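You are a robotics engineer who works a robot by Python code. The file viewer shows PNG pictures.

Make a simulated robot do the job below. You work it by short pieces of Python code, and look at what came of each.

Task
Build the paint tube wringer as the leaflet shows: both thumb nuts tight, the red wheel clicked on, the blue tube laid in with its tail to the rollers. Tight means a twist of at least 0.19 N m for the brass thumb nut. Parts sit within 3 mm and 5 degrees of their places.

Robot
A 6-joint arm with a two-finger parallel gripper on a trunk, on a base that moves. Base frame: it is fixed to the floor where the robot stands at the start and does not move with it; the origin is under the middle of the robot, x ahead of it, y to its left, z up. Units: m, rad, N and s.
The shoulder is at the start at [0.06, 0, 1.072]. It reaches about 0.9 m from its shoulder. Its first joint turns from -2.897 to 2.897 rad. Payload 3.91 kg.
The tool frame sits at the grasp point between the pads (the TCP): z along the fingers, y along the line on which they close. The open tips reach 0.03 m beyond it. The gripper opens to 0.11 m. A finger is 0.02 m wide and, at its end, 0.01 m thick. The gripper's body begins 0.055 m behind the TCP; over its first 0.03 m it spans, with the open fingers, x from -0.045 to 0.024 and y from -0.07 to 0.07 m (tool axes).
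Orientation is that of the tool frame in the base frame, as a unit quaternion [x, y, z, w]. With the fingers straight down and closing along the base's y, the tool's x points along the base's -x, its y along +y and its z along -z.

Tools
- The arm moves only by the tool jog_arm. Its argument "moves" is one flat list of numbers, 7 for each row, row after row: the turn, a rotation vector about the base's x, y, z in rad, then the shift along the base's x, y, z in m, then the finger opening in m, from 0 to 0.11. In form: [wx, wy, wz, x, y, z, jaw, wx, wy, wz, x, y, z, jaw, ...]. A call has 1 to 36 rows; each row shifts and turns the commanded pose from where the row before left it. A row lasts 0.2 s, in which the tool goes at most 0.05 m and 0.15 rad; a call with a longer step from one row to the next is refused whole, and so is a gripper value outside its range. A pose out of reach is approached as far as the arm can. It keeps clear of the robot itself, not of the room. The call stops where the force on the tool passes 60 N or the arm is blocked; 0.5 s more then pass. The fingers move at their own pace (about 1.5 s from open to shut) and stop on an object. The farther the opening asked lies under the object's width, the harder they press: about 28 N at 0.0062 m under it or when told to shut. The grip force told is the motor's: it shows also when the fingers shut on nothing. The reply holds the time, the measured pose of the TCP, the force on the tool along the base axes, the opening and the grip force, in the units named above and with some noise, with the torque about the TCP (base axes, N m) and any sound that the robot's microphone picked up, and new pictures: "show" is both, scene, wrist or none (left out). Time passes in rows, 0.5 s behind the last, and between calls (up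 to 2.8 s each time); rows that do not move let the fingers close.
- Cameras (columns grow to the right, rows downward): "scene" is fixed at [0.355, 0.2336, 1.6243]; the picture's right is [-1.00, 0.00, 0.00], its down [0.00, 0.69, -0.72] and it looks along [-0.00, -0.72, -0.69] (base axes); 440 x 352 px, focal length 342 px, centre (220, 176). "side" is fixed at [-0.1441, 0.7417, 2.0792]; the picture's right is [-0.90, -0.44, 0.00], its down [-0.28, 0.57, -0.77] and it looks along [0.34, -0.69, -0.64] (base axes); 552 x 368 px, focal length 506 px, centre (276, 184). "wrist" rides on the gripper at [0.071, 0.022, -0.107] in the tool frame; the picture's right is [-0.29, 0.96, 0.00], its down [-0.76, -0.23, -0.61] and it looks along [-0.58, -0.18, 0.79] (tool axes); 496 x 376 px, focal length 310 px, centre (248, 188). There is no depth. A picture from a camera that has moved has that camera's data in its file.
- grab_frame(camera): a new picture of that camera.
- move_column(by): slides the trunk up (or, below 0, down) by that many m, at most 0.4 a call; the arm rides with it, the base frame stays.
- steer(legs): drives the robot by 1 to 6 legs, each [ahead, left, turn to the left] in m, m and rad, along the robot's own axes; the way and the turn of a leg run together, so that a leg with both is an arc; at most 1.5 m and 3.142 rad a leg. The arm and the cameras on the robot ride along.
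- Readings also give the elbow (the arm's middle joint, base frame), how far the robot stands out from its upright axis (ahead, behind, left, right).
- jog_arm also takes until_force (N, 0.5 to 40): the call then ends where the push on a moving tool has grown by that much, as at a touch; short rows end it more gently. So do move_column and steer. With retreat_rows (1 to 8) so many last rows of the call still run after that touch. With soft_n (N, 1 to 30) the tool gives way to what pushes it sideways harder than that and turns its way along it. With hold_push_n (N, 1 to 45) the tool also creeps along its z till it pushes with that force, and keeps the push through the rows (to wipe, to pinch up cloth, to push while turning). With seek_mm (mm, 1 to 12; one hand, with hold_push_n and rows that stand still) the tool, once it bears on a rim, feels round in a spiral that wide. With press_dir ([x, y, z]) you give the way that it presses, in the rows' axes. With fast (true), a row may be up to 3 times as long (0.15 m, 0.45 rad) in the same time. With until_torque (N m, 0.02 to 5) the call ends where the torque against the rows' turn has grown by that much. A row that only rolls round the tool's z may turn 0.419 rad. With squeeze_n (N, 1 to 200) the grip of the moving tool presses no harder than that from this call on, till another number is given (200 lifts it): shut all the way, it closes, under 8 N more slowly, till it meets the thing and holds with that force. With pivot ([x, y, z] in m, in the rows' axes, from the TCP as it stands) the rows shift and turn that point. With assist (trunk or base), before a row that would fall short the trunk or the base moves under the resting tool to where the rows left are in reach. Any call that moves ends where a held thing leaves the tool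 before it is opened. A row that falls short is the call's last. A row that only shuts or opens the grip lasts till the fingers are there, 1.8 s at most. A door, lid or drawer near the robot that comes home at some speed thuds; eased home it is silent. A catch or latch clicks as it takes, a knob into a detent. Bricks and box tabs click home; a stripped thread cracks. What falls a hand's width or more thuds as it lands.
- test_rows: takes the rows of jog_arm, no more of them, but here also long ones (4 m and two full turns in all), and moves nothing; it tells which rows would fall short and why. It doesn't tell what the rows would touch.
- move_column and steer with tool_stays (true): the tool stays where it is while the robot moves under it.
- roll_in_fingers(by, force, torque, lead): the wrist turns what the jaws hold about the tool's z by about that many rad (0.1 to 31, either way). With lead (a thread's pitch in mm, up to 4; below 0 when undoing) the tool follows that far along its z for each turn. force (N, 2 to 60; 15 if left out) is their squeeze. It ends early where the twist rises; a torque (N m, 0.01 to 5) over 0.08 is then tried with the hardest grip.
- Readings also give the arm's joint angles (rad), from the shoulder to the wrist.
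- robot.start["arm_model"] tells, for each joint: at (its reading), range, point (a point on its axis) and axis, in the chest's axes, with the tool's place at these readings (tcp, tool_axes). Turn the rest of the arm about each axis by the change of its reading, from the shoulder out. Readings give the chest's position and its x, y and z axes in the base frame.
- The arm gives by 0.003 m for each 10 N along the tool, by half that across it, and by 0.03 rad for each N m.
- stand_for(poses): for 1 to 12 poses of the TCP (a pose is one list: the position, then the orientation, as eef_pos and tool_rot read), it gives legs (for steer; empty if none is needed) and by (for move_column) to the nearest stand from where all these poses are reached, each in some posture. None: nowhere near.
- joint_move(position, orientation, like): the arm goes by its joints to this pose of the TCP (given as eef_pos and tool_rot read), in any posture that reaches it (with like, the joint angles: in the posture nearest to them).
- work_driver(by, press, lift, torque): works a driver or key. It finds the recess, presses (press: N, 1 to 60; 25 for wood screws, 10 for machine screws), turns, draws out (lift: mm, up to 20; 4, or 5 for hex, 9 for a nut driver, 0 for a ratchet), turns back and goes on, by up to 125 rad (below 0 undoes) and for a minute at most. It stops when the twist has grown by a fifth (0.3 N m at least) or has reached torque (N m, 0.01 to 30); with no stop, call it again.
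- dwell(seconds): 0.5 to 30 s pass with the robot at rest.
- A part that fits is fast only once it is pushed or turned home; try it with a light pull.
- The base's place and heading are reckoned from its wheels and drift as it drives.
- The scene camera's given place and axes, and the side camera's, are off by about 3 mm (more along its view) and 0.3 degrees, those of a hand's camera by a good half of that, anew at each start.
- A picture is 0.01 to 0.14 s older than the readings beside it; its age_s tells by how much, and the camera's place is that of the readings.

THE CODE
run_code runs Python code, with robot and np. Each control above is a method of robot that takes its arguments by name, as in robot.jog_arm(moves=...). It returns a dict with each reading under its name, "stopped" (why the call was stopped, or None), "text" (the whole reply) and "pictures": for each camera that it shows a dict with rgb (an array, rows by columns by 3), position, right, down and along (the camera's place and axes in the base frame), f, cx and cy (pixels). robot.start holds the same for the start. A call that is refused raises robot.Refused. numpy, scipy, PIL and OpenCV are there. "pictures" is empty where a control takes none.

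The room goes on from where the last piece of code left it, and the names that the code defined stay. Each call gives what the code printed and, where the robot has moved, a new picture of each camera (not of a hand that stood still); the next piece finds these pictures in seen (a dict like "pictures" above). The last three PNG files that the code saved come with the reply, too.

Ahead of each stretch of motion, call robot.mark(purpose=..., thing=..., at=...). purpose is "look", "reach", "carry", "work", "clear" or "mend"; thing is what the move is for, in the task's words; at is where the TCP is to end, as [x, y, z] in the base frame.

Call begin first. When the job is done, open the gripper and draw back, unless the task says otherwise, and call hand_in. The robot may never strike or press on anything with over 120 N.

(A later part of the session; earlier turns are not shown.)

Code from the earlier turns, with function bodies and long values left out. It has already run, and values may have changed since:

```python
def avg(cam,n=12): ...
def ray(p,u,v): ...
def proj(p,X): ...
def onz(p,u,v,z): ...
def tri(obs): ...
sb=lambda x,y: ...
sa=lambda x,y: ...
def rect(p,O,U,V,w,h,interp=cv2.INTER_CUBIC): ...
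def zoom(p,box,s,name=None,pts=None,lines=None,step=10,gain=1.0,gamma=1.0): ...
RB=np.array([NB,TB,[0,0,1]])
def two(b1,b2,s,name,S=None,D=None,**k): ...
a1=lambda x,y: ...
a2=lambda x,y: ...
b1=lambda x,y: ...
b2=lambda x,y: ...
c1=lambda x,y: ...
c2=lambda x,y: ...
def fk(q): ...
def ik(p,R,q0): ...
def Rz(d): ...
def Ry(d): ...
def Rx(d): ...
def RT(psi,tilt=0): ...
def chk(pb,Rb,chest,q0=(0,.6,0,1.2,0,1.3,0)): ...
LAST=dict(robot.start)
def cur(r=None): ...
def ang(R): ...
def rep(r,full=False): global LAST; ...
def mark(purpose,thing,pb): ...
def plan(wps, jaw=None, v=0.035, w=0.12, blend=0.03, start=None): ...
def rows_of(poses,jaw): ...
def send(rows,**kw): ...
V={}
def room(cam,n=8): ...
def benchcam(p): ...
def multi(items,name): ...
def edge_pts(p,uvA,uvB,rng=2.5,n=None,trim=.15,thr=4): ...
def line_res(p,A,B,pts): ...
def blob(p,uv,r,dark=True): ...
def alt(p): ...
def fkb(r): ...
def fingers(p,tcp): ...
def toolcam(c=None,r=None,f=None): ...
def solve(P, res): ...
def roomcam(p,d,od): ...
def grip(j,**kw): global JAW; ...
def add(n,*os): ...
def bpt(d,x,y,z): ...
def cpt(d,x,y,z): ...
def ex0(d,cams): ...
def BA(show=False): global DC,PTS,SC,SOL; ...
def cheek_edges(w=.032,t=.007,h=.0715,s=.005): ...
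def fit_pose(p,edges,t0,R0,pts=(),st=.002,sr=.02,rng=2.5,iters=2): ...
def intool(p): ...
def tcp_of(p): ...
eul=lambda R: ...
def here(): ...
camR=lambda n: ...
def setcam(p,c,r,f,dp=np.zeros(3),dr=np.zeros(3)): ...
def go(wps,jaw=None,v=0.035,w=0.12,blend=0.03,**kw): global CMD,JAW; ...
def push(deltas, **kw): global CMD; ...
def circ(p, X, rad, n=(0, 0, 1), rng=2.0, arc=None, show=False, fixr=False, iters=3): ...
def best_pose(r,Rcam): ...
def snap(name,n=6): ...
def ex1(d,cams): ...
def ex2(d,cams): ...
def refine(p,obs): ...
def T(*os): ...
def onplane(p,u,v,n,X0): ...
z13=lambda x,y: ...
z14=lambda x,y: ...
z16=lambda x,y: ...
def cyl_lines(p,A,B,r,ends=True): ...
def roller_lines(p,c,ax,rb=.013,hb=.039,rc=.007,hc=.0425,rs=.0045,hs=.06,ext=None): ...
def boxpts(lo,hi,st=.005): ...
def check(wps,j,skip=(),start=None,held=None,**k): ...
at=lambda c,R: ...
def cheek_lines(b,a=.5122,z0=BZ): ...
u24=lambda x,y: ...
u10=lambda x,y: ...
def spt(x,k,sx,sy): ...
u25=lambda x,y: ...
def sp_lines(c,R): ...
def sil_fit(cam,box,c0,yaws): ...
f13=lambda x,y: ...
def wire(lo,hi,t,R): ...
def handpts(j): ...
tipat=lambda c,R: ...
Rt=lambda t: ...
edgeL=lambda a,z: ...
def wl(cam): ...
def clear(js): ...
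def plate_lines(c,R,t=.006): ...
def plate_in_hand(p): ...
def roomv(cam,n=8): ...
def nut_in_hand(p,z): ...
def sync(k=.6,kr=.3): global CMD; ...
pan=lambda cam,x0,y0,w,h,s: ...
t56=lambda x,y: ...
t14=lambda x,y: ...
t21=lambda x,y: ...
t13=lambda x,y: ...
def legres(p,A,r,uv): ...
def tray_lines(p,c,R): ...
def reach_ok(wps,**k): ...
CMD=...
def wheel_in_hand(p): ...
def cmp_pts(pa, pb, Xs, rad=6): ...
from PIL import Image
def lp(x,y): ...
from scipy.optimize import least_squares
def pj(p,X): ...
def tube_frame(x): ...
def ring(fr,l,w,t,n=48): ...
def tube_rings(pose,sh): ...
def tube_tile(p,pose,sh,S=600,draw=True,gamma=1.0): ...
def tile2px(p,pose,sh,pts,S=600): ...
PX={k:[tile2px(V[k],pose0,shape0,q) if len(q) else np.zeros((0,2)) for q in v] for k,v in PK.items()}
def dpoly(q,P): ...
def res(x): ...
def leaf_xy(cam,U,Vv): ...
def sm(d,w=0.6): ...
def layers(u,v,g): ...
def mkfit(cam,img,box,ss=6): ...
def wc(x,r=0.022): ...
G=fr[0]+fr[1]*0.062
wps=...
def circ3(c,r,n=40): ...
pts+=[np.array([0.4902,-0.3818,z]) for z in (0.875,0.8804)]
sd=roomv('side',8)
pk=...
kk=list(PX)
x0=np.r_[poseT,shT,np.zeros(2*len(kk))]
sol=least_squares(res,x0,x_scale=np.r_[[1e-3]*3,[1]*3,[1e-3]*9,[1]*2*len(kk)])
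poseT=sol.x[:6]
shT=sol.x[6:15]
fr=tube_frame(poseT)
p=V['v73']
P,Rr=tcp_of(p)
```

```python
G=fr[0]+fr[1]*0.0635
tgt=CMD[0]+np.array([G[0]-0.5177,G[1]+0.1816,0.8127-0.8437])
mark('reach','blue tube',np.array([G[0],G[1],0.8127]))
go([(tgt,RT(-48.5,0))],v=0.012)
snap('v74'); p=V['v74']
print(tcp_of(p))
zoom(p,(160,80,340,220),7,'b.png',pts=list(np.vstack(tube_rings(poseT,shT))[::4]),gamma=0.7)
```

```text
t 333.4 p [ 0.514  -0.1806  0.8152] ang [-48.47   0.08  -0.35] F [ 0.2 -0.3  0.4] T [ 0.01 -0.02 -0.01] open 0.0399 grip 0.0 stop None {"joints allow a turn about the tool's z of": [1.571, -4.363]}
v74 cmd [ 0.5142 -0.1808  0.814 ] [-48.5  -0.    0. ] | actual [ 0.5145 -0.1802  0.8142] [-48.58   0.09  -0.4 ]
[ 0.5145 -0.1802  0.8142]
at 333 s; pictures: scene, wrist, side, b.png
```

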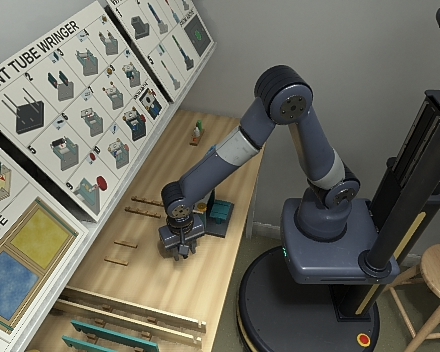

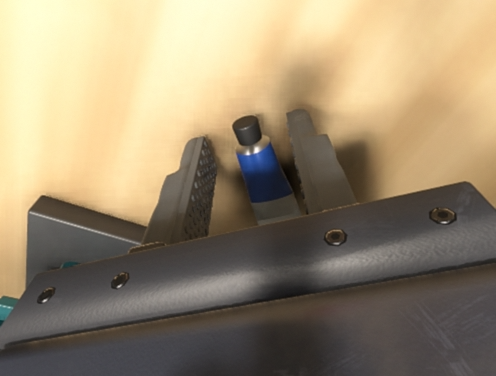

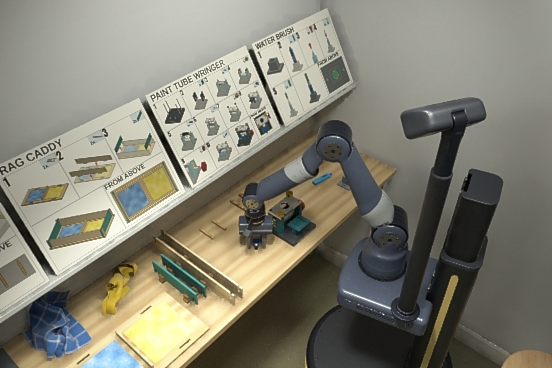

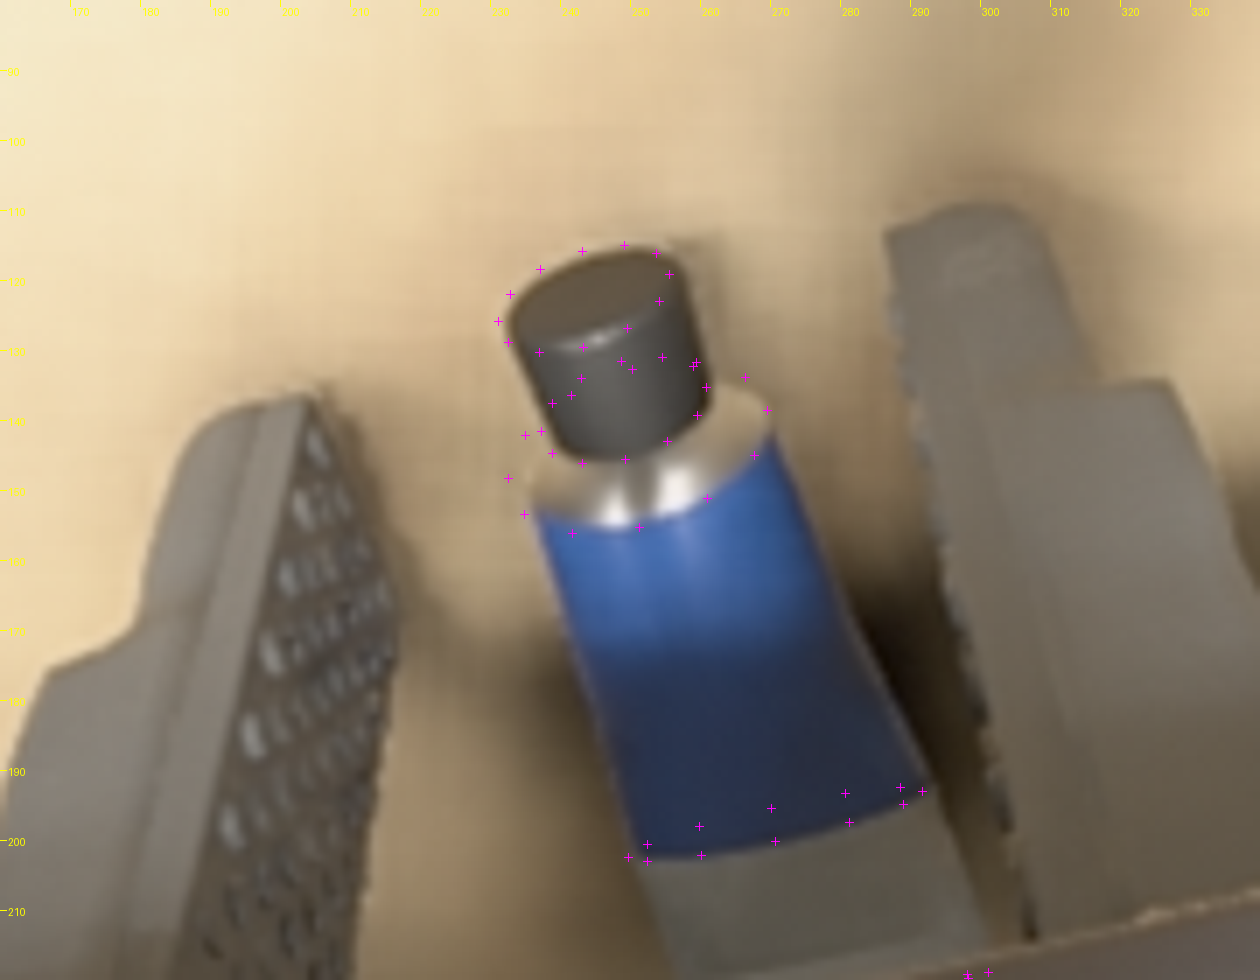

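```python
d=np.array([0.0012,-0.0002,-0.0016])
rows=[[0,0,0,*(RB.T@d),0.03],[0,0,0,0,0,0,0.03],[0,0,0,0,0,0,0.0]]
r=robot.jog_arm(moves=[float(x) for row in rows for x in row],squeeze_n=12)
rep(r); CMD=(CMD[0]+d,CMD[1]); JAW=0.0; LAST=r
snap('v75'); p=V['v75']
zoom(p,(180,80,330,225),7,'b.png',pts=list(np.vstack(tube_rings(poseT,shT))[::4]),gamma=0.7)
```

```text
t 335.1 p [ 0.5148 -0.1818  0.8141] ang [-48.63  -0.04  -0.16] F [ 0.2 -0.6  1.8] T [-0.04 -0.06  0.01] open 0.019 grip 11.1 stop None {'mean force': [-0.07, -0.5, 0.52], "joints allow a turn about the tool's z of": [1.571, -4.363]}
v75 cmd [ 0.5154 -0.181   0.8124] [-48.5  -0.    0. ] | actual [ 0.5156 -0.1806  0.8133] [-48.57  -0.03  -0.19]
at 335 s; pictures: scene, wrist, side, b.png
```

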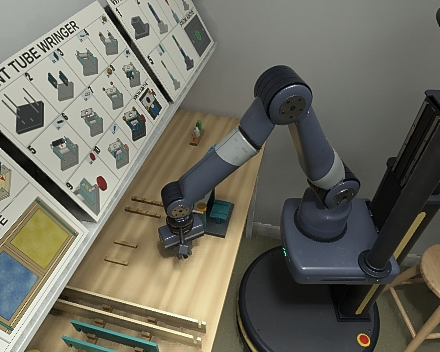

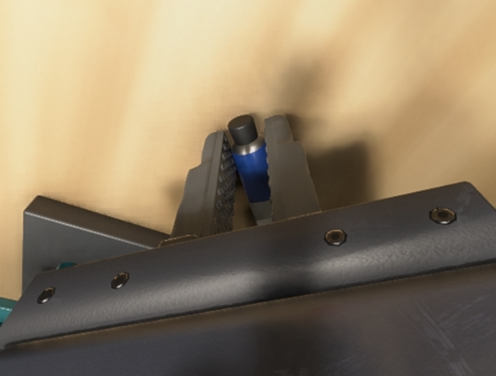

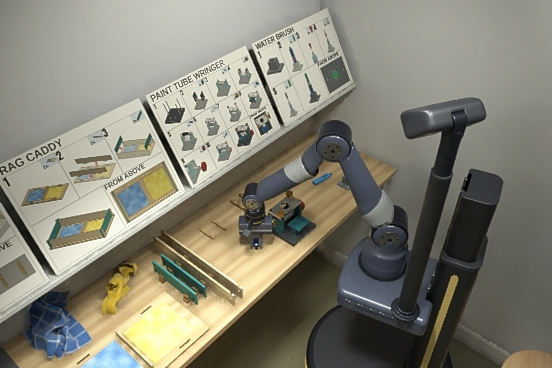

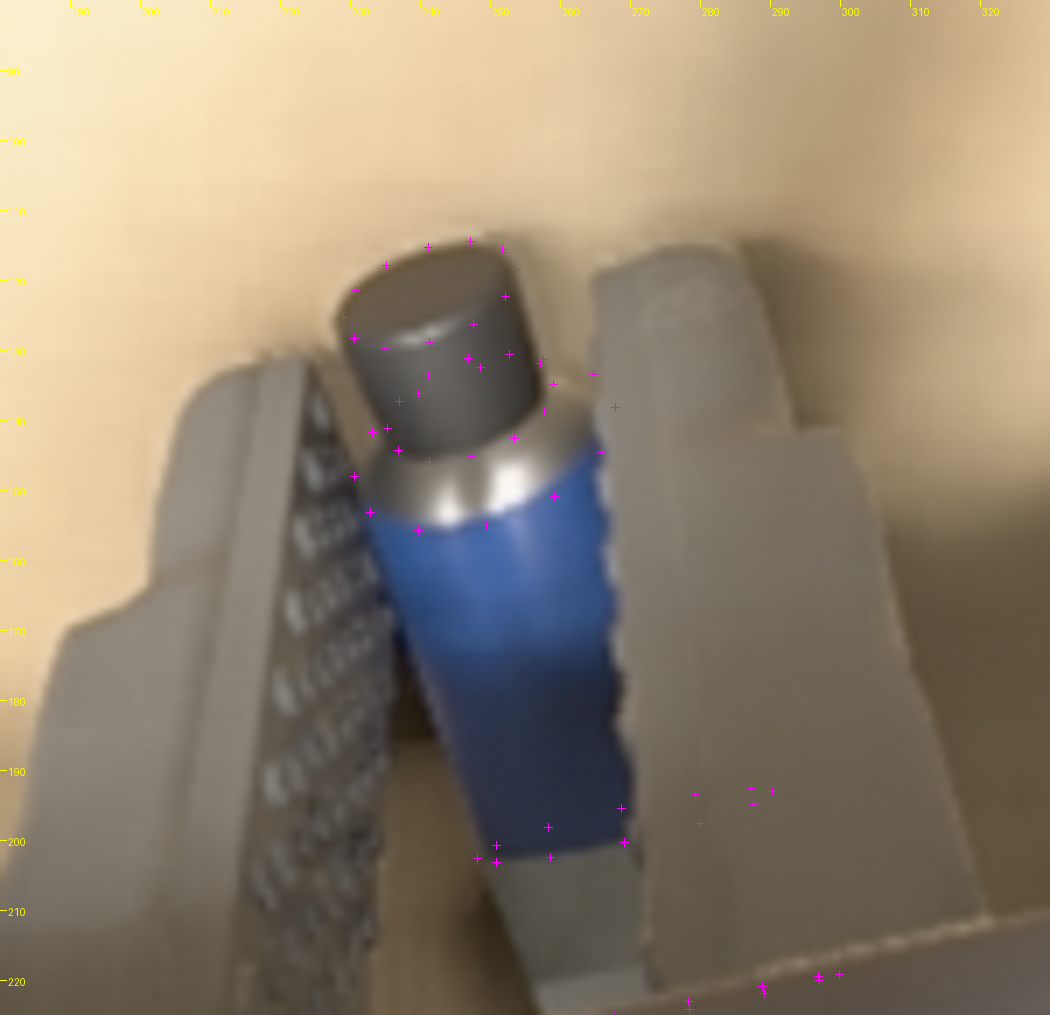

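```python
Pg=tcp_of(V['v75']); Rg=RT(-48.57,0)
heldT=(np.vstack(tube_rings(poseT,shT))[::3]-Pg)@Rg
print(heldT.min(0),heldT.max(0))
wps=[(CMD[0]+np.array([-0.002,0.002,0.035]),RT(-48.5,0)),
     (np.array([0.455,-0.195,0.878]),RT(-25,0)),
     (np.array([0.405,-0.245,0.886]),RT(-3,0)),
     (np.array([0.405,-0.325,0.886]),RT(-1,0)),
     (np.array([0.4225,-0.332,0.876]),RT(-1,0))]
check(wps,0.019,skip=('tube',),held=heldT,blend=0.02,v=0.025)
reach_ok(wps+[(np.array([0.4225,-0.332,0.864]),RT(-1,0))])
```

```text
[-0.0631 -0.0139  0.0172] [0.0141 0.0137 0.0363]
14 rows; near: {('fing', 'bench'): (0.0012, 0), ('fing', 'tray'): (0.01, 14), ('held', 'bench'): (0.0, 0), ('held', 'chL'): (0.0116, 11), ('held', 'black'): (0.012199999999999999, 14), ('held', 'tray'): (0.004, 14)}
 shelf mm [71, 65, 58, 66, 80, 96, 112, 127, 143, 155, 158, 158, 158, 149, 141] q end [-0.01  0.2   0.    2.05  0.    0.89  0.28]
every row is in reach
at 335 s; pictures: scene, wrist, side
```

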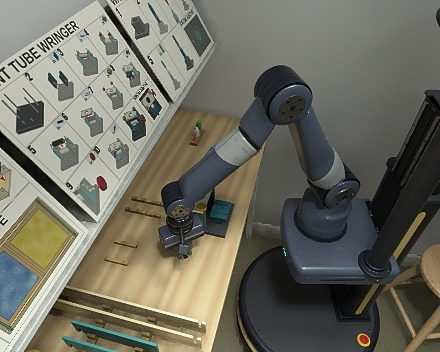

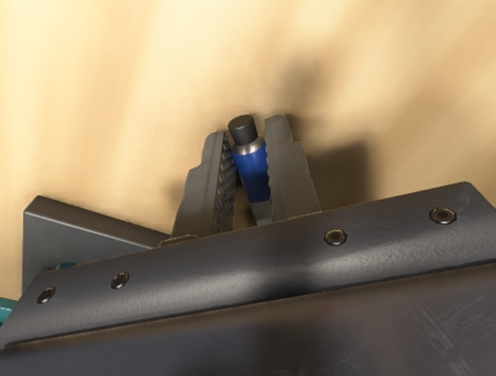

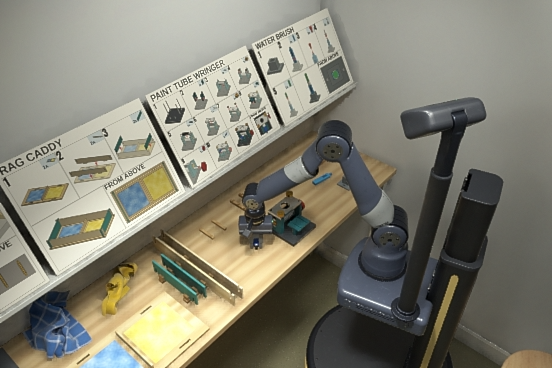

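```python
mark('carry','blue tube',np.array([0.4228,-0.332,0.866]))
go(wps[:3],blend=0.02,v=0.02)
snap('v76'); p=V['v76']
print(p.keys())
def pose_of(p):
    # tool pose from the calibrated camera of a view, relative to v75
    C=lambda q:np.c_[q['right'],q['down'],q['along']]
    Rr=C(p)@C(V['v75']).T
    return Rr, p['position']-Rr@V['v75']['position']
Rr,tt=pose_of(p)
zoom(p,(180,80,330,225),7,'b.png',pts=list(np.vstack(tube_rings(poseT,shT))[::4]@Rr.T+tt),gamma=0.7)
sc=roomv('scene',8)
zoom(sc,(180,170,280,270),10,'a.png')
```

```text
t 338.2 p [ 0.4038 -0.2457  0.8858] ang [-3.06  0.11  0.02] F [ 0.3  0.2 -0.3] T [ 0.01 -0.02  0.  ] open 0.019 grip 10.7 stop None {"joints allow a turn about the tool's z of": [2.269, -3.491]}
v76 cmd [ 0.405 -0.245  0.886] [-3. -0.  0.] | actual [ 0.4045 -0.2444  0.8864] [-3.08  0.14  0.02]
dict_keys(['position', 'right', 'down', 'along', 'f', 'cx', 'cy', 'age_s', 'rgb', 'f64', 'reply', 'tcp_read', 'Rread', 'opening', 'pos_given', 'cmd', 'log', 'Rc_given', 'tcp', 'Rcmd', 'R'])
at 338 s; pictures: scene, wrist, side, b.png, a.png
```

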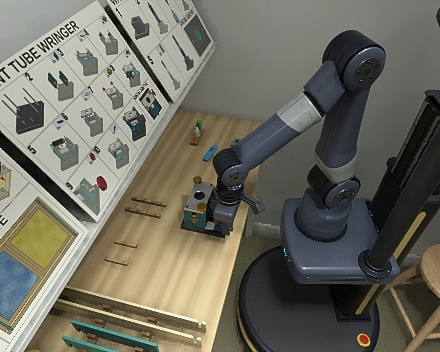

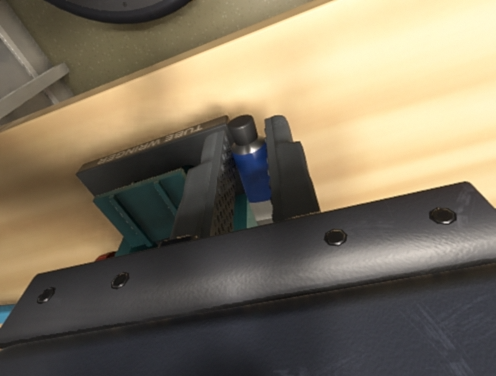

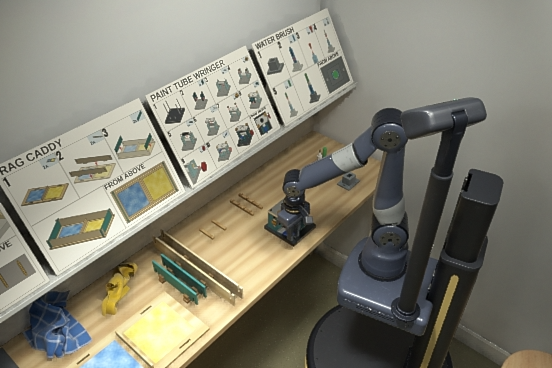

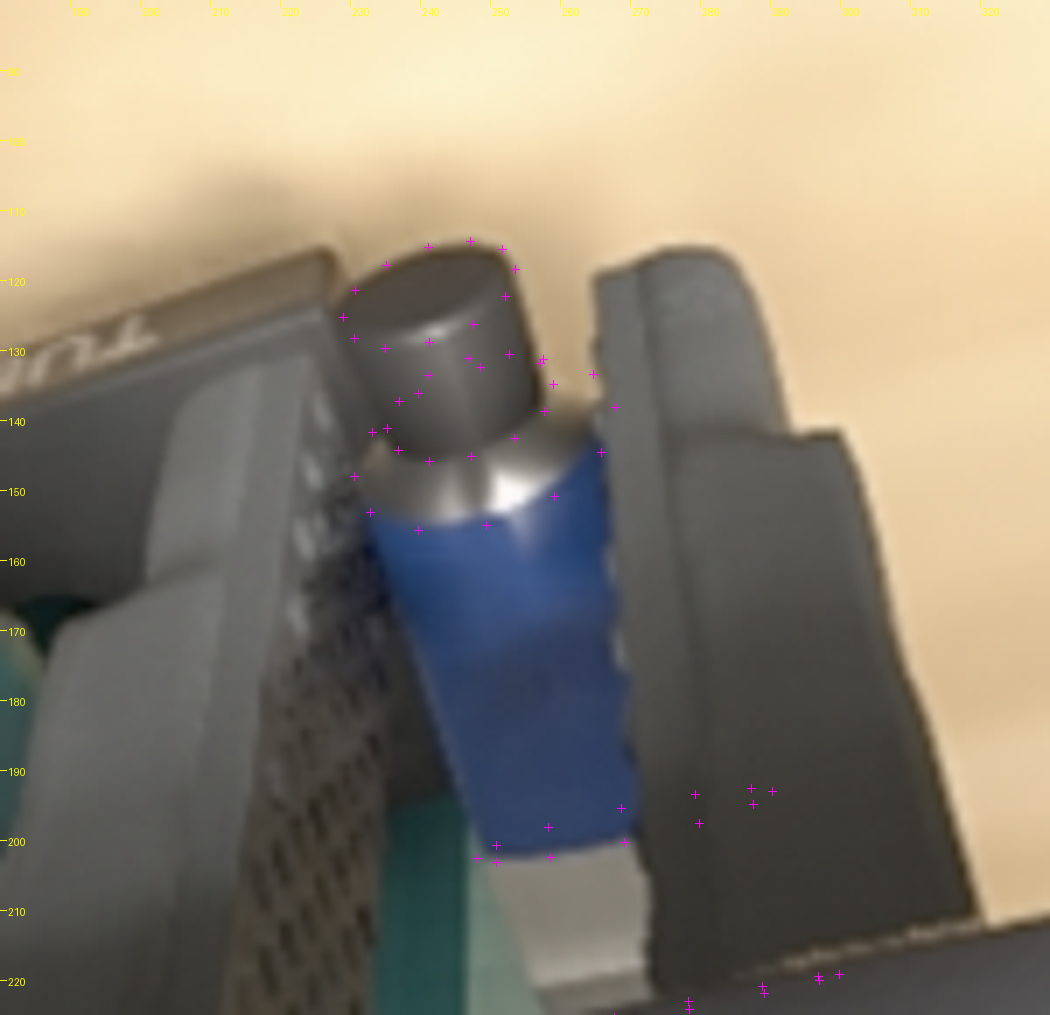

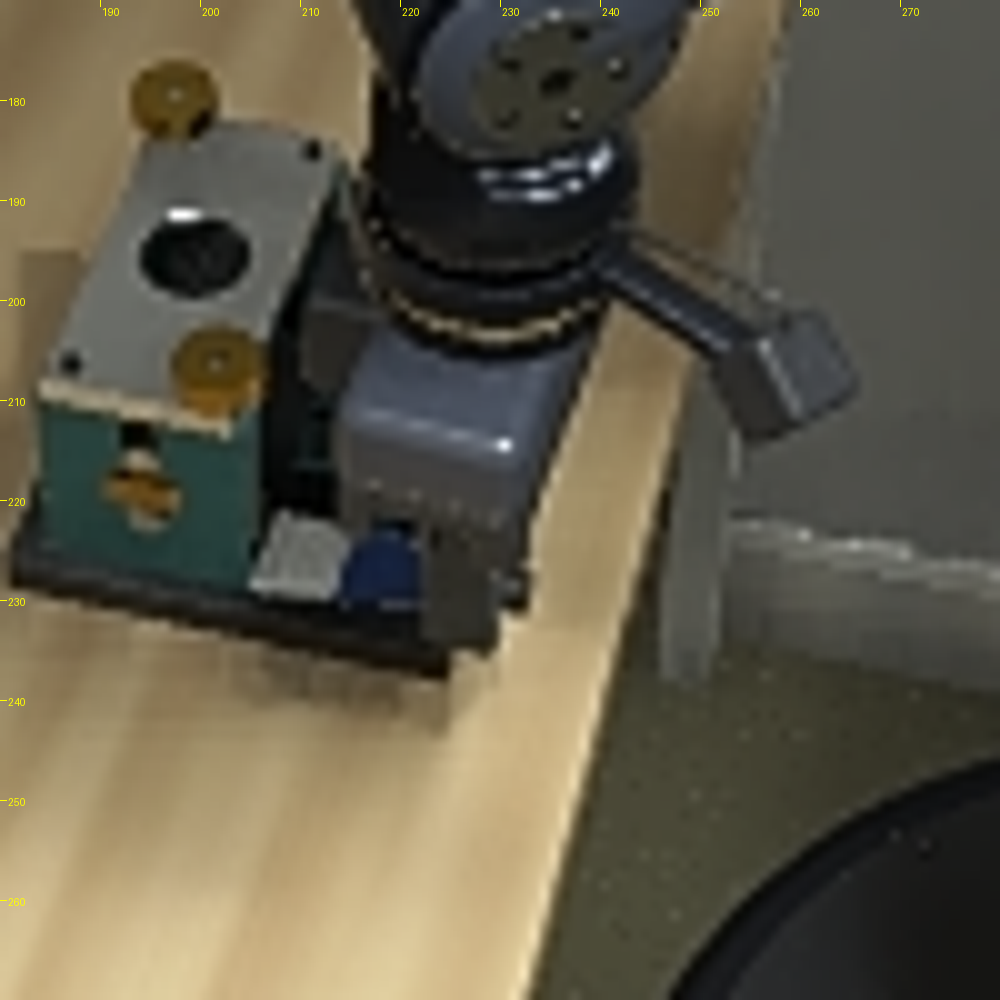

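```python
go([(np.array([0.405,-0.322,0.886]),RT(-1,0)),(np.array([0.4225,-0.332,0.876]),RT(-1,0))],blend=0.015,v=0.015)
snap('v77'); p=V['v77']
Rr,tt=pose_of(p)
ca,cb,zt=0.4475,-0.332,0.832
pts=[np.array([ca-0.025,cb+db,zt+dz]) for db,dz in ((-0.034,0),(0.034,0),(-0.034,-0.006),(0.034,-0.006),(-0.019,0),(-0.015,0),(0.015,0),(0.019,0),(-0.019,0.004),(-0.015,0.004),(0.015,0.004),(0.019,0.004))]
zoom(p,(150,70,350,230),7,'b.png',pts=pts+list(np.vstack(tube_rings(poseT,shT)[3:])[::6]@Rr.T+tt),gamma=0.55)
zoom(V['v76'],(70,140,200,260),9,'a.png',pts=pts,gamma=0.55)
```

```text
t 340.4 p [ 0.4225 -0.333   0.8755] ang [-0.76  0.14 -0.21] F [-0.7  0.6 -0.2] T [0.01 0.03 0.01] open 0.019 grip 10.6 stop None {"joints allow a turn about the tool's z of": [2.618, -3.142]}
v77 cmd [ 0.4225 -0.332   0.876 ] [-1. -0.  0.] | actual [ 0.4228 -0.3312  0.8757] [-0.74  0.14 -0.3 ]
at 340 s; pictures: scene, wrist, side, b.png, a.png
```

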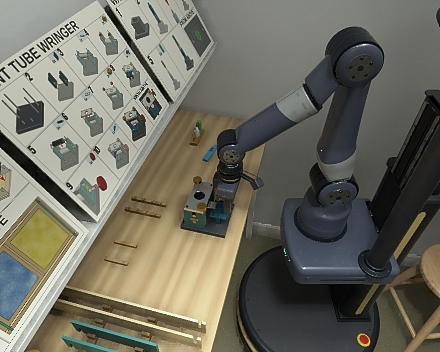

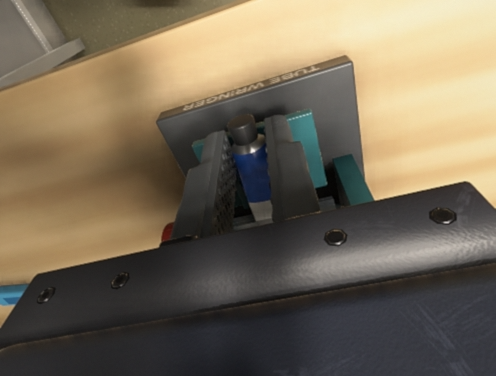

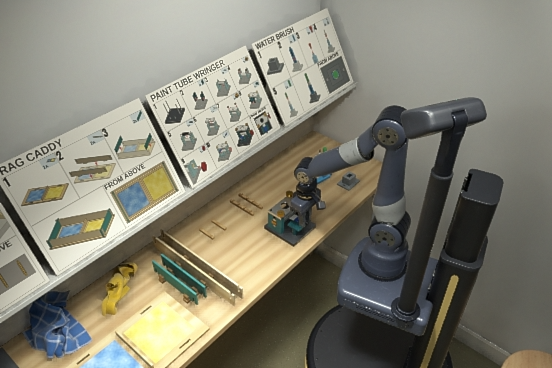

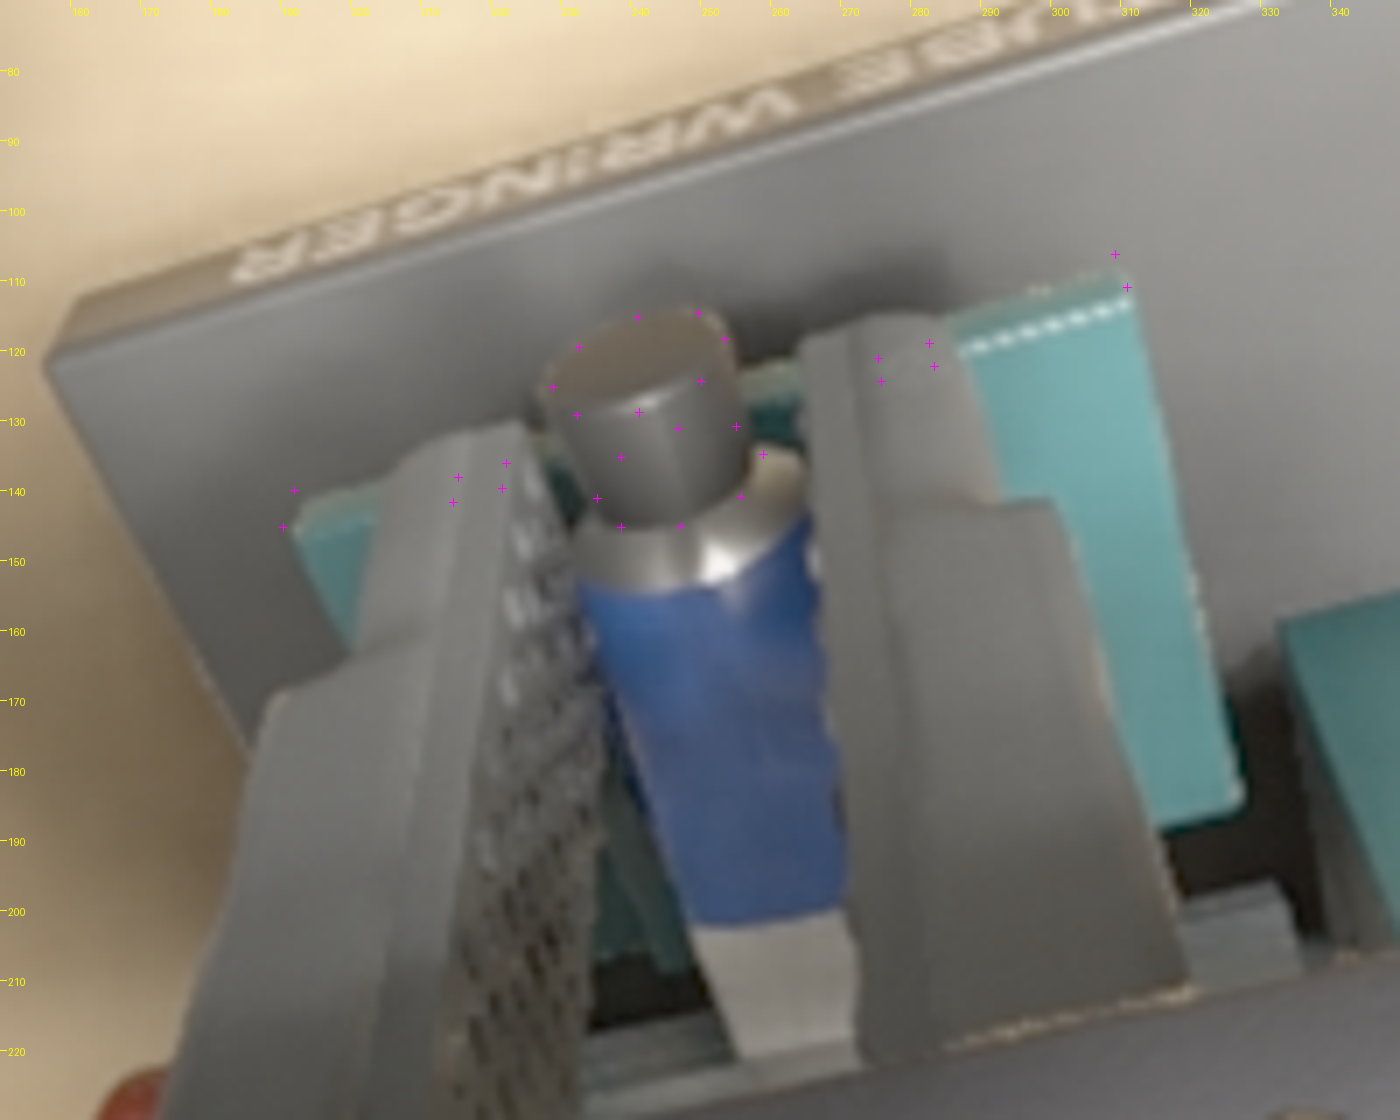

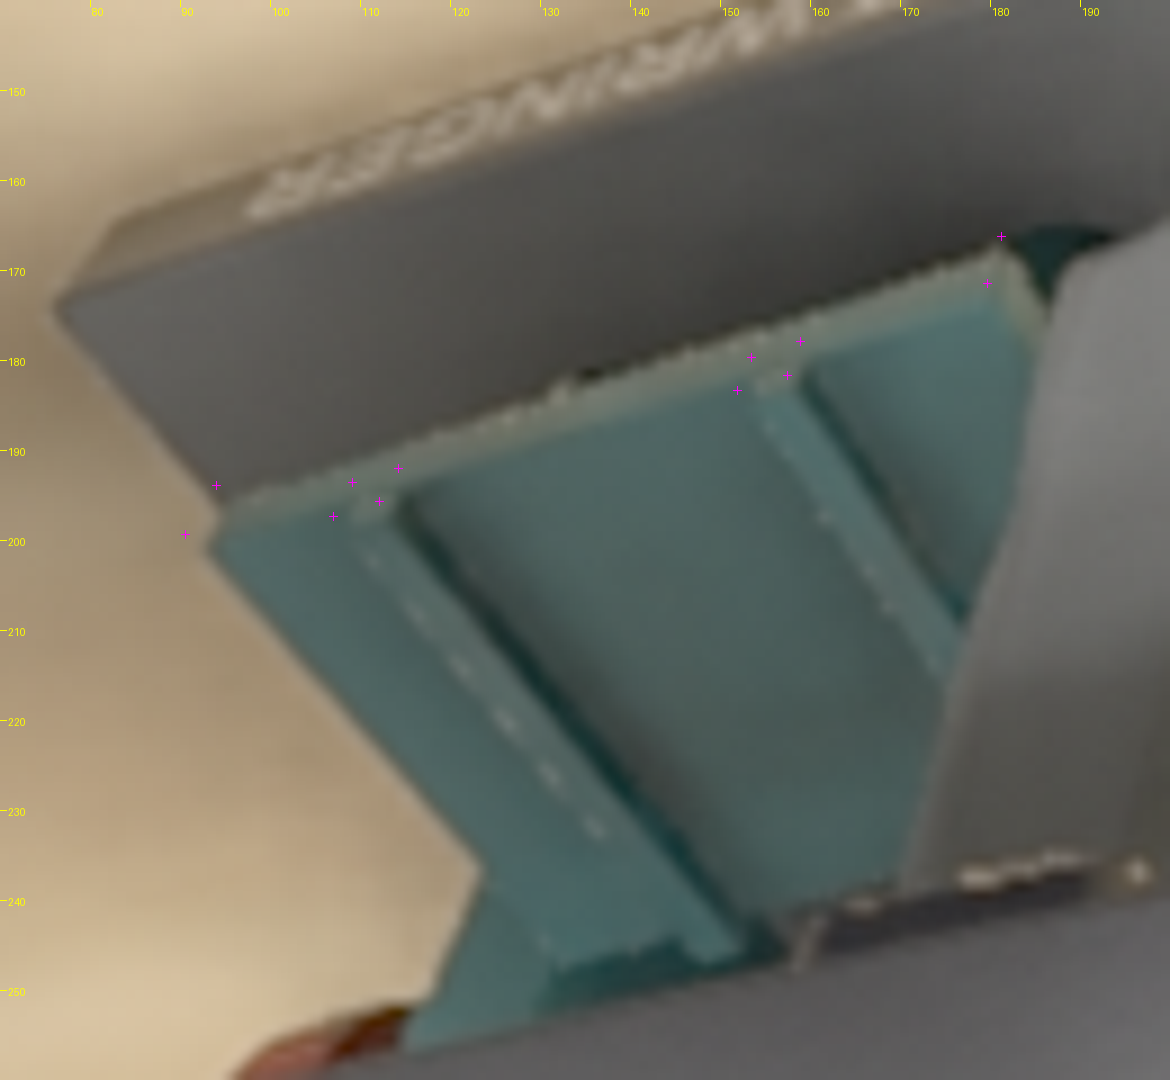

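```python
p=V['v77']
obs=[('v77',(-1,-1),(191.5,146.8)),('v77',(-1,1),(312.0,113.0)),('v77',(1,1),(328.0,184.8)),
     ('v76',(-1,-1),(92.6,200.8)),('v76',(1,-1),(131.5,247.8)),('v76',(-1,1),(180.5,173))]
for k,s,uv in obs: print(k,s,onz(V[k],*uv,0.832),onz(V[k],*uv,0.833))
def rs_(x):
    o=[]
    for k,s,uv in obs:
        X=np.array(x[:3])+Rz(x[3])@np.array([s[0]*x[4],s[1]*x[5],0]); o+=list(proj(V[k],X)-uv)
    return np.array(o)
s=least_squares(rs_,[0.4475,-0.332,0.832,0,0.025,0.034],x_scale=[1e-3,1e-3,1e-3,1,1e-3,1e-3]); print(s.x,s.fun)
print('base FR',onz(p,156.0,122.5,0.795), onz(V['v76'],75.5,174,0.795), T(('v77',156.0,122.5),('v76',75.5,174)))
zoom(p,(300,40,390,130),10,'a.png',pts=[np.array([0.417,-0.2667,z]) for z in (0.7795,0.795)],gamma=0.6)
sc=roomv('scene',8)
zoom(sc,(175,165,255,245),12,'b.png')
Rr,tt=pose_of(p); fr=tube_frame(poseT)
print([Rr@(fr[0]+fr[1]*l)+tt for l in (0,0.0385,0.0769)])
```

```text
v77 (-1, -1) [ 0.4235 -0.3658  0.832 ] [ 0.4231 -0.3654  0.833 ]
v77 (-1, 1) [ 0.4237 -0.2977  0.832 ] [ 0.4232 -0.2978  0.833 ]
v77 (1, 1) [ 0.473  -0.2969  0.832 ] [ 0.4722 -0.297   0.833 ]
v76 (-1, -1) [ 0.424  -0.3655  0.832 ] [ 0.4234 -0.3646  0.833 ]
v76 (1, -1) [ 0.4742 -0.3671  0.832 ] [ 0.4733 -0.3662  0.833 ]
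v76 (-1, 1) [ 0.4237 -0.2981  0.832 ] [ 0.4232 -0.2976  0.833 ]
[ 0.448  -0.3314  0.8329  0.229   0.0246  0.0339] [ 0.3242  0.5206  0.4219 -0.3088 -0.6152  0.3439 -0.9558  0.2564  0.6394 -0.8942  0.0971 -0.0657]
base FR [ 0.4177 -0.3949  0.795 ] [ 0.4174 -0.3943  0.795 ] (array([ 0.4181, -0.3955,  0.7936]), np.float64(0.1))
[array([ 0.4859, -0.3322,  0.8425]), array([ 0.4476, -0.3317,  0.8464]), array([ 0.4094, -0.3312,  0.8502])]
at 340 s; pictures: a.png, b.png
```

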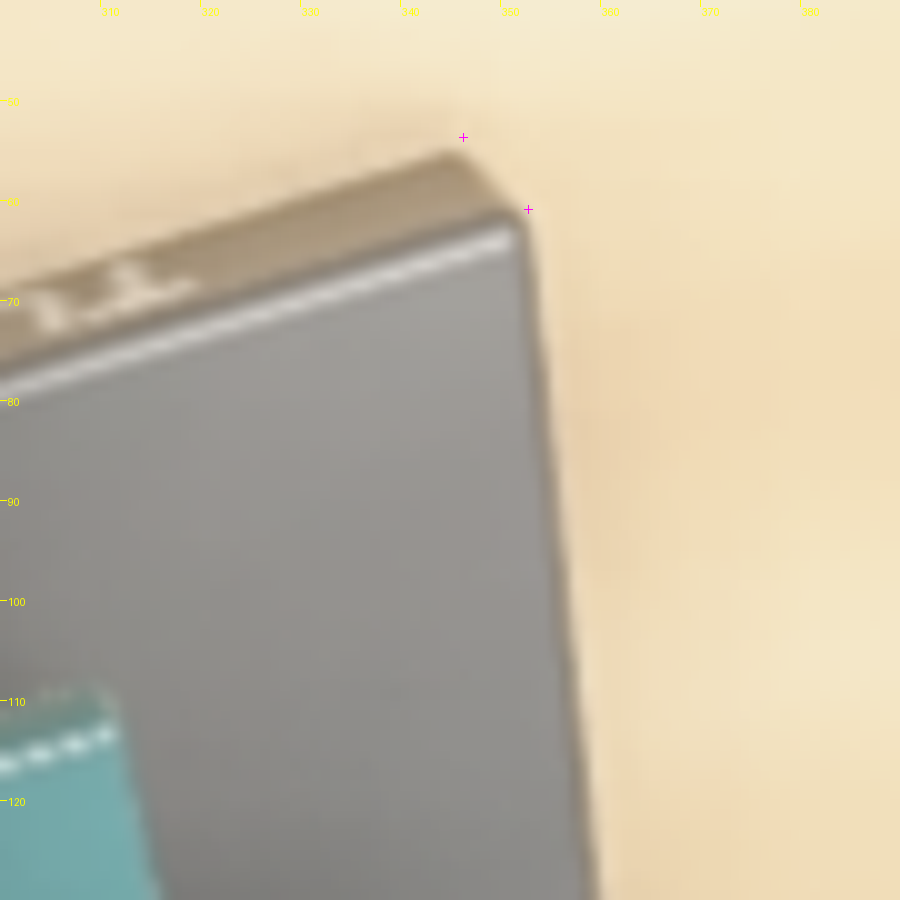

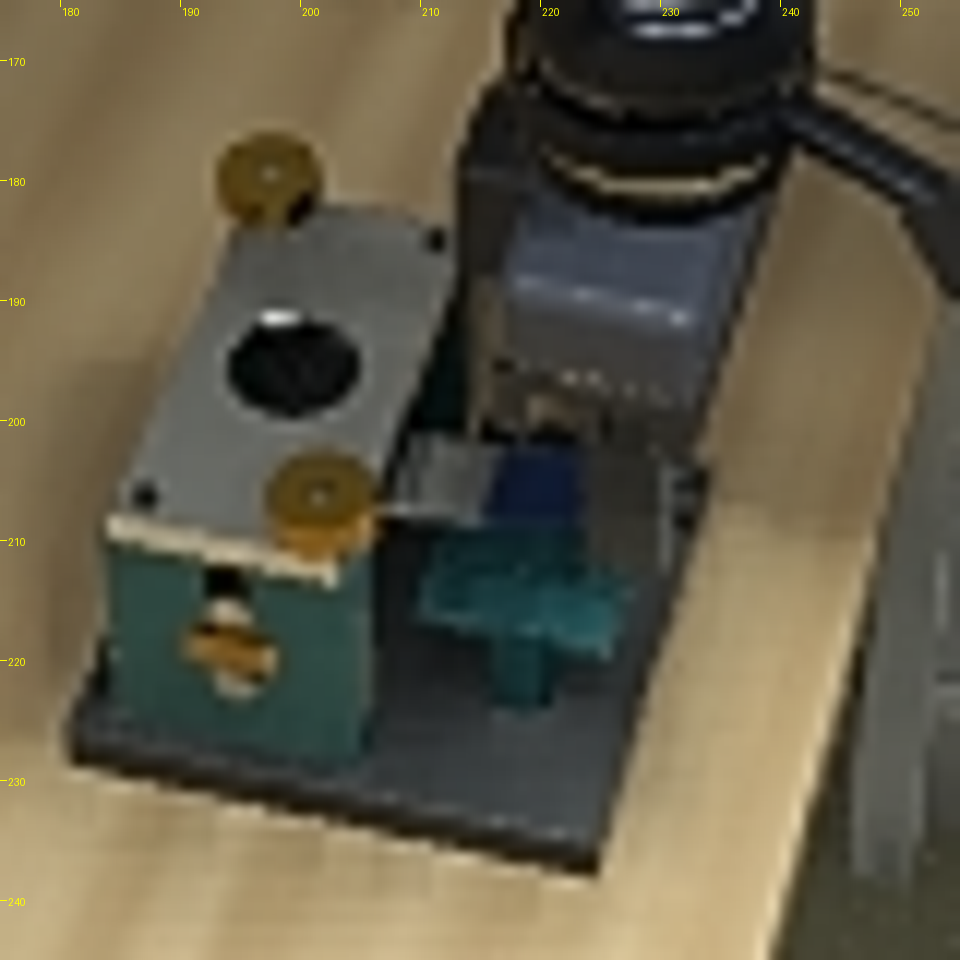

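```python
mark('carry','blue tube',np.array([0.423,-0.3313,0.8665]))
push([[0.0003,0,-0.004],[0,0,-0.002],[0,0,-0.001],[0,0,-0.001],[0,0,-0.0007],[0,0,-0.0006],[0,0,-0.0005],[0,0,-0.0005],[0,0,-0.0005],[0,0,-0.0005],[0,0,-0.0005]],until_force=2.0)
print(LAST['text'])
snap('v78'); p=V['v78']
Rr,tt=pose_of(p)
ca,cb,zt=0.448,-0.3314,0.8329
pts=[np.array([ca+da,cb+db,zt]) for da in (-0.0246,0.0246) for db in (-0.034,0.034)]
zoom(p,(150,70,350,230),7,'b.png',pts=pts+list(np.vstack(tube_rings(poseT,shT))[::4]@Rr.T+tt),gamma=0.55)
print([Rr@(fr[0]+fr[1]*l)+tt for l in (0,0.0385,0.0769)])
sc=roomv('scene',8)
zoom(sc,(175,165,255,245),12,'a.png')
```

```text
t 342.2 p [ 0.4224 -0.3312  0.8687] ang [-0.76  0.14 -0.21] F [-0.5 -0.5  1.1] T [0.02 0.01 0.01] open 0.019 grip 11.7 stop stopped in row 6: the force on the tool changed by as much as was asked; the commanded pose now lies on the row's line, as far along as the tool got {"joints allow a turn about the tool's z of": [2.618, -3.142], 'stopped in row 6': "the force on the tool changed by as much as was asked; the commanded pose now lies on the row's line, as far along as the tool got"}
wanted [ 0.4228 -0.332   0.8642] fk [ 0.4222 -0.3305  0.8676]
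clock: 342.2
eef_pos: [0.3275, -0.4253, 0.8687]
tool_rot: [0.131, 0.991, -0.002, 0.001]
force: [-0.6, -0.4, 1.1]
torque: [0.02, 0.01, 0.01]
opening: 0.019
grip_force: 11.7
joint angles: [-0.019, 0.223, 0.0, 2.053, -0.007, 0.864, 0.286]
elbow: [0.0922, -0.4304, 1.3138]
joints allow a turn about the tool's z of: [2.618, -3.142]
trunk travel left (down, up): [-0.392, 0.198]
robot x, y, heading: [-0.0178, -0.4315, 0.002]
stands out: [0.396, 0.296, 0.296, 0.296]
chest position: [-0.0202, -0.4296, 0.952]
chest axes: [[1.0, 0.0015, -0.0002], [-0.0015, 1.0, -0.0004], [0.0002, 0.0004, 1.0]]
stopped in row 6: the force on the tool changed by as much as was asked; the commanded pose now lies on the row's line, as far along as the tool got
v78 cmd [ 0.4228 -0.332   0.8676] [-1. -0.  0.] | actual [ 0.4222 -0.3305  0.8676] [-0.72  0.11 -0.31]
[array([ 0.4853, -0.3314,  0.8344]), array([ 0.447 , -0.331 ,  0.8383]), array([ 0.4088, -0.3305,  0.8421])]
at 342 s; pictures: scene, wrist, side, b.png, a.png
```

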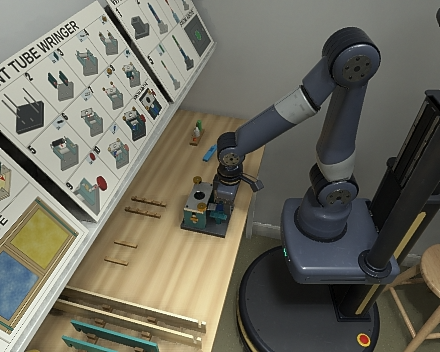

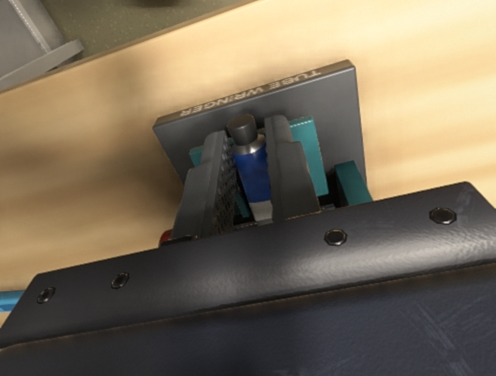

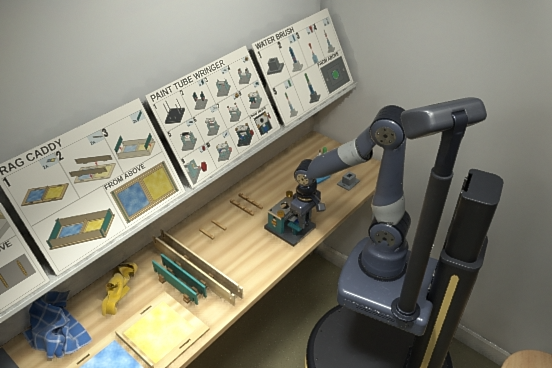

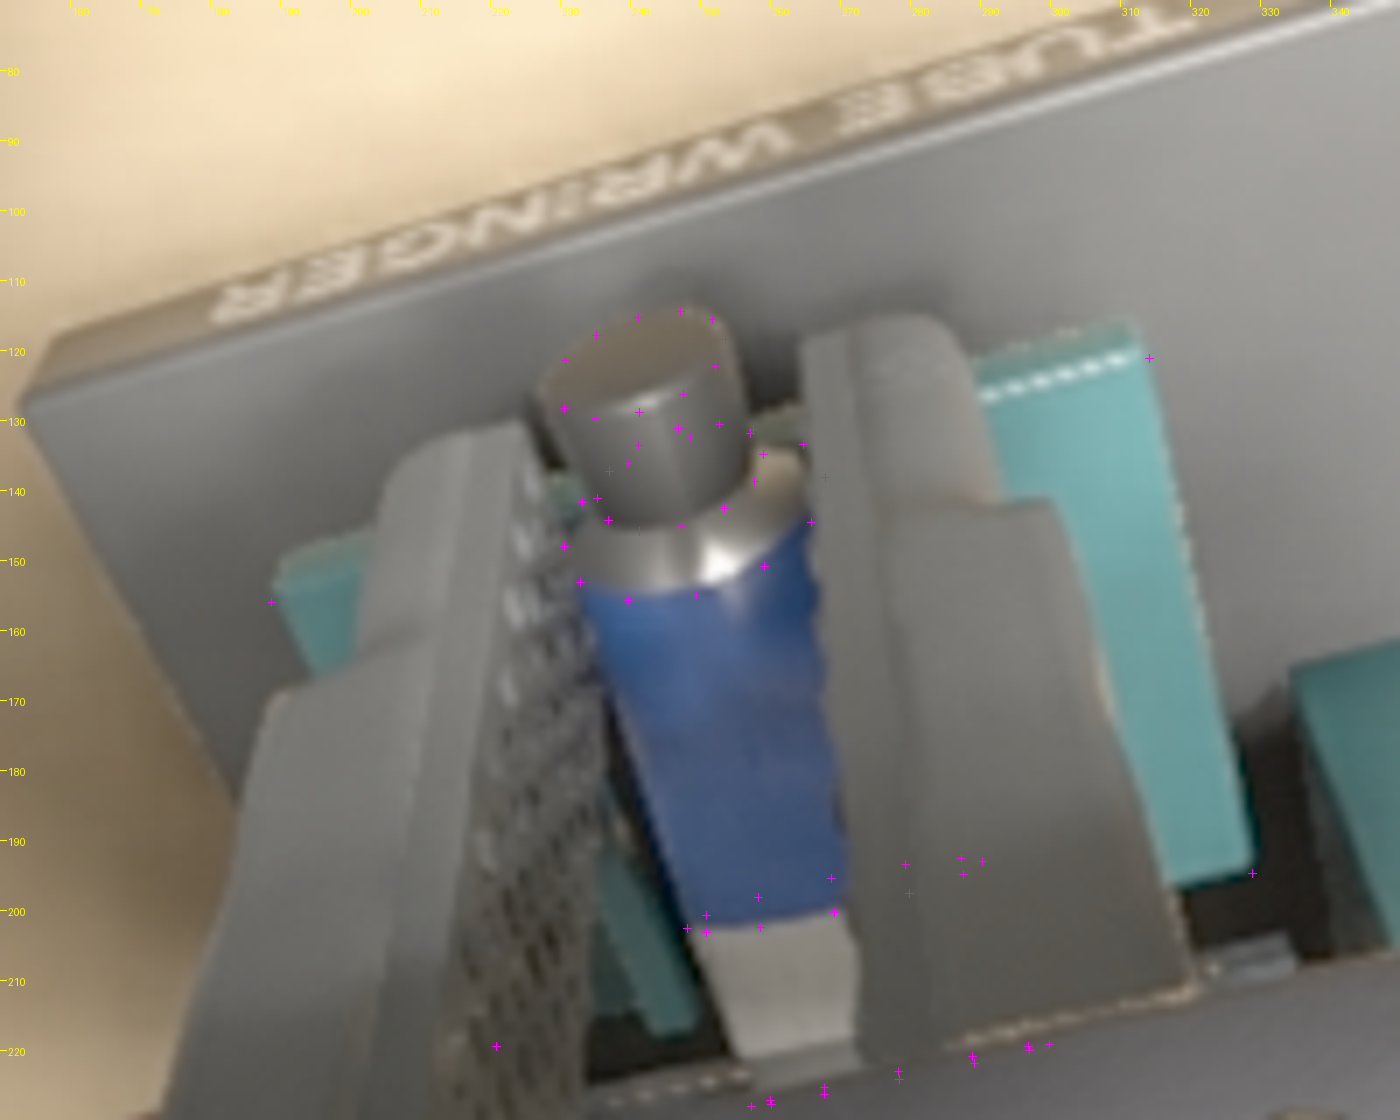

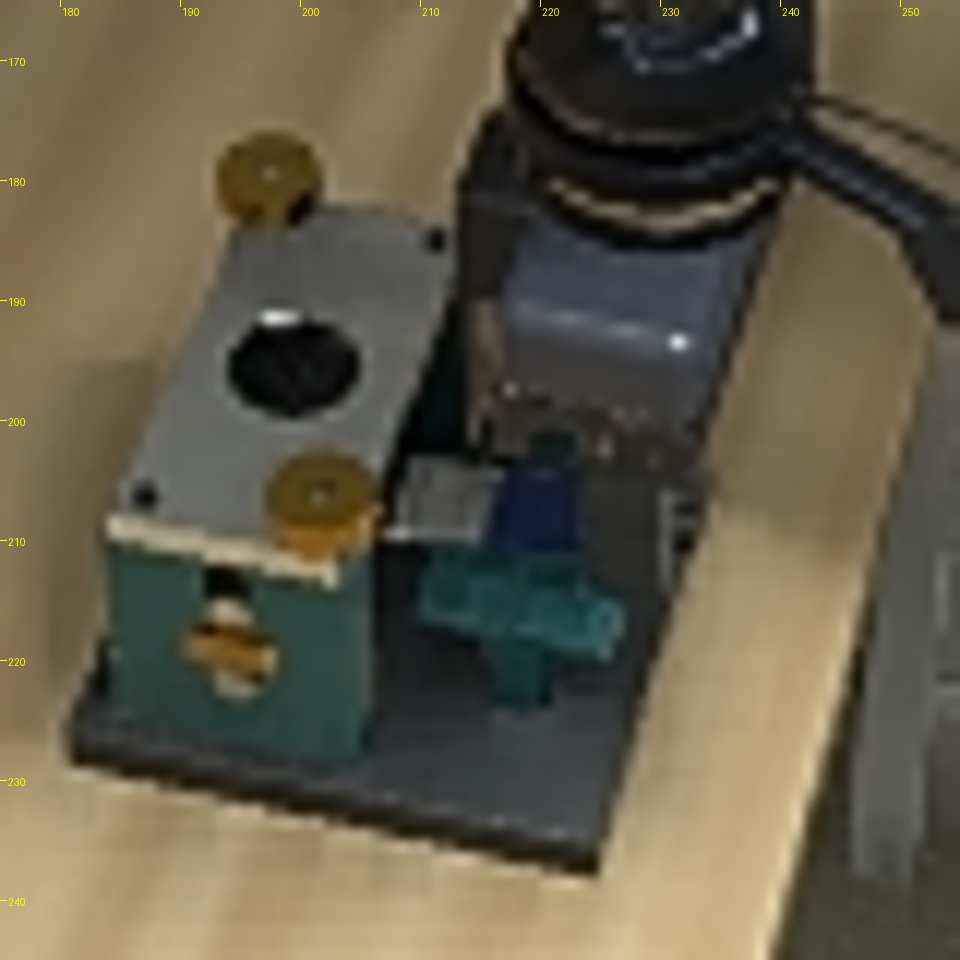

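```python
wps=[(CMD[0]+np.array([0,0,0.035]),RT(-1,0)),(np.array([0.415,-0.332,0.965]),RT(0,15))]
check(wps,0.08,skip=('tray','tube'))
ok=reach_ok(wps)
assert ok
mark('clear','blue tube',wps[-1][0])
grip(0.034)
snap('v79')
go(wps,jaw=0.09,v=0.02,blend=0.015)
snap('v80'); p=V['v80']
print(LAST['text'])
poseF=np.array([0.486,-0.3314,0.8335,0,5.85,0])
Image.fromarray(np.hstack([tube_tile(V['v79'],poseF,shT,S=800,gamma=0.7),tube_tile(p,poseF,shT,S=800,gamma=0.7)])).save('b.png')
zoom(p,(110,10,400,240),5,'c.png',pts=pts,gamma=0.65)
sc=roomv('scene',8); sd=roomv('side',8)
zoom(sc,(170,165,250,245),12,'a.png',gamma=0.8)
```

```text
5 rows; near: {}
 shelf mm [141, 141, 144, 163, 177, 184] q end [-0.08 -0.12  0.    2.05 -0.1   0.96  0.38]
every row is in reach
t 342.7 p [ 0.4224 -0.3325  0.8677] ang [-0.76  0.14 -0.21] F [-0.1 -0.8  0.6] T [ 0.02 -0.    0.01] open 0.0339 grip 0.1 stop None {'mean force': [0.02, -0.34, 0.82], "joints allow a turn about the tool's z of": [2.618, -3.142]}
v79 cmd [ 0.4228 -0.332   0.8676] [-1. -0.  0.] | actual [ 0.4229 -0.3311  0.8681] [-0.71  0.14 -0.29]
t 344.5 p [ 0.4135 -0.3309  0.9659] ang [ 0.05 15.05  0.03] F [ 0.3 -0.5 -0.1] T [0.04 0.04 0.  ] open 0.0897 grip 0.1 stop None {"joints allow a turn about the tool's z of": [2.618, -3.316]}
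v80 cmd [ 0.415 -0.332  0.965] [ 0. 15. -0.] | actual [ 0.4135 -0.331   0.9653] [-0.   15.04 -0.09]
clock: 344.5
eef_pos: [0.319, -0.4228, 0.9659]
tool_rot: [0.123, 0.984, -0.016, 0.13]
force: [0.2, -0.6, -0.1]
torque: [0.05, 0.03, 0.0]
opening: 0.0897
grip_force: 0.1
joint angles: [-0.086, -0.124, 0.0, 2.053, -0.106, 0.967, 0.387]
elbow: [-0.0337, -0.4379, 1.3096]
joints allow a turn about the tool's z of: [2.618, -3.316]
trunk travel left (down, up): [-0.392, 0.198]
robot x, y, heading: [-0.0178, -0.4315, 0.002]
stands out: [0.371, 0.296, 0.296, 0.296]
chest position: [-0.0209, -0.4299, 0.952]
chest axes: [[1.0, 0.0016, 0.0001], [-0.0016, 1.0, -0.0004], [-0.0001, 0.0004, 1.0]]
at 344 s; pictures: scene, wrist, side, b.png, c.png, a.png
```

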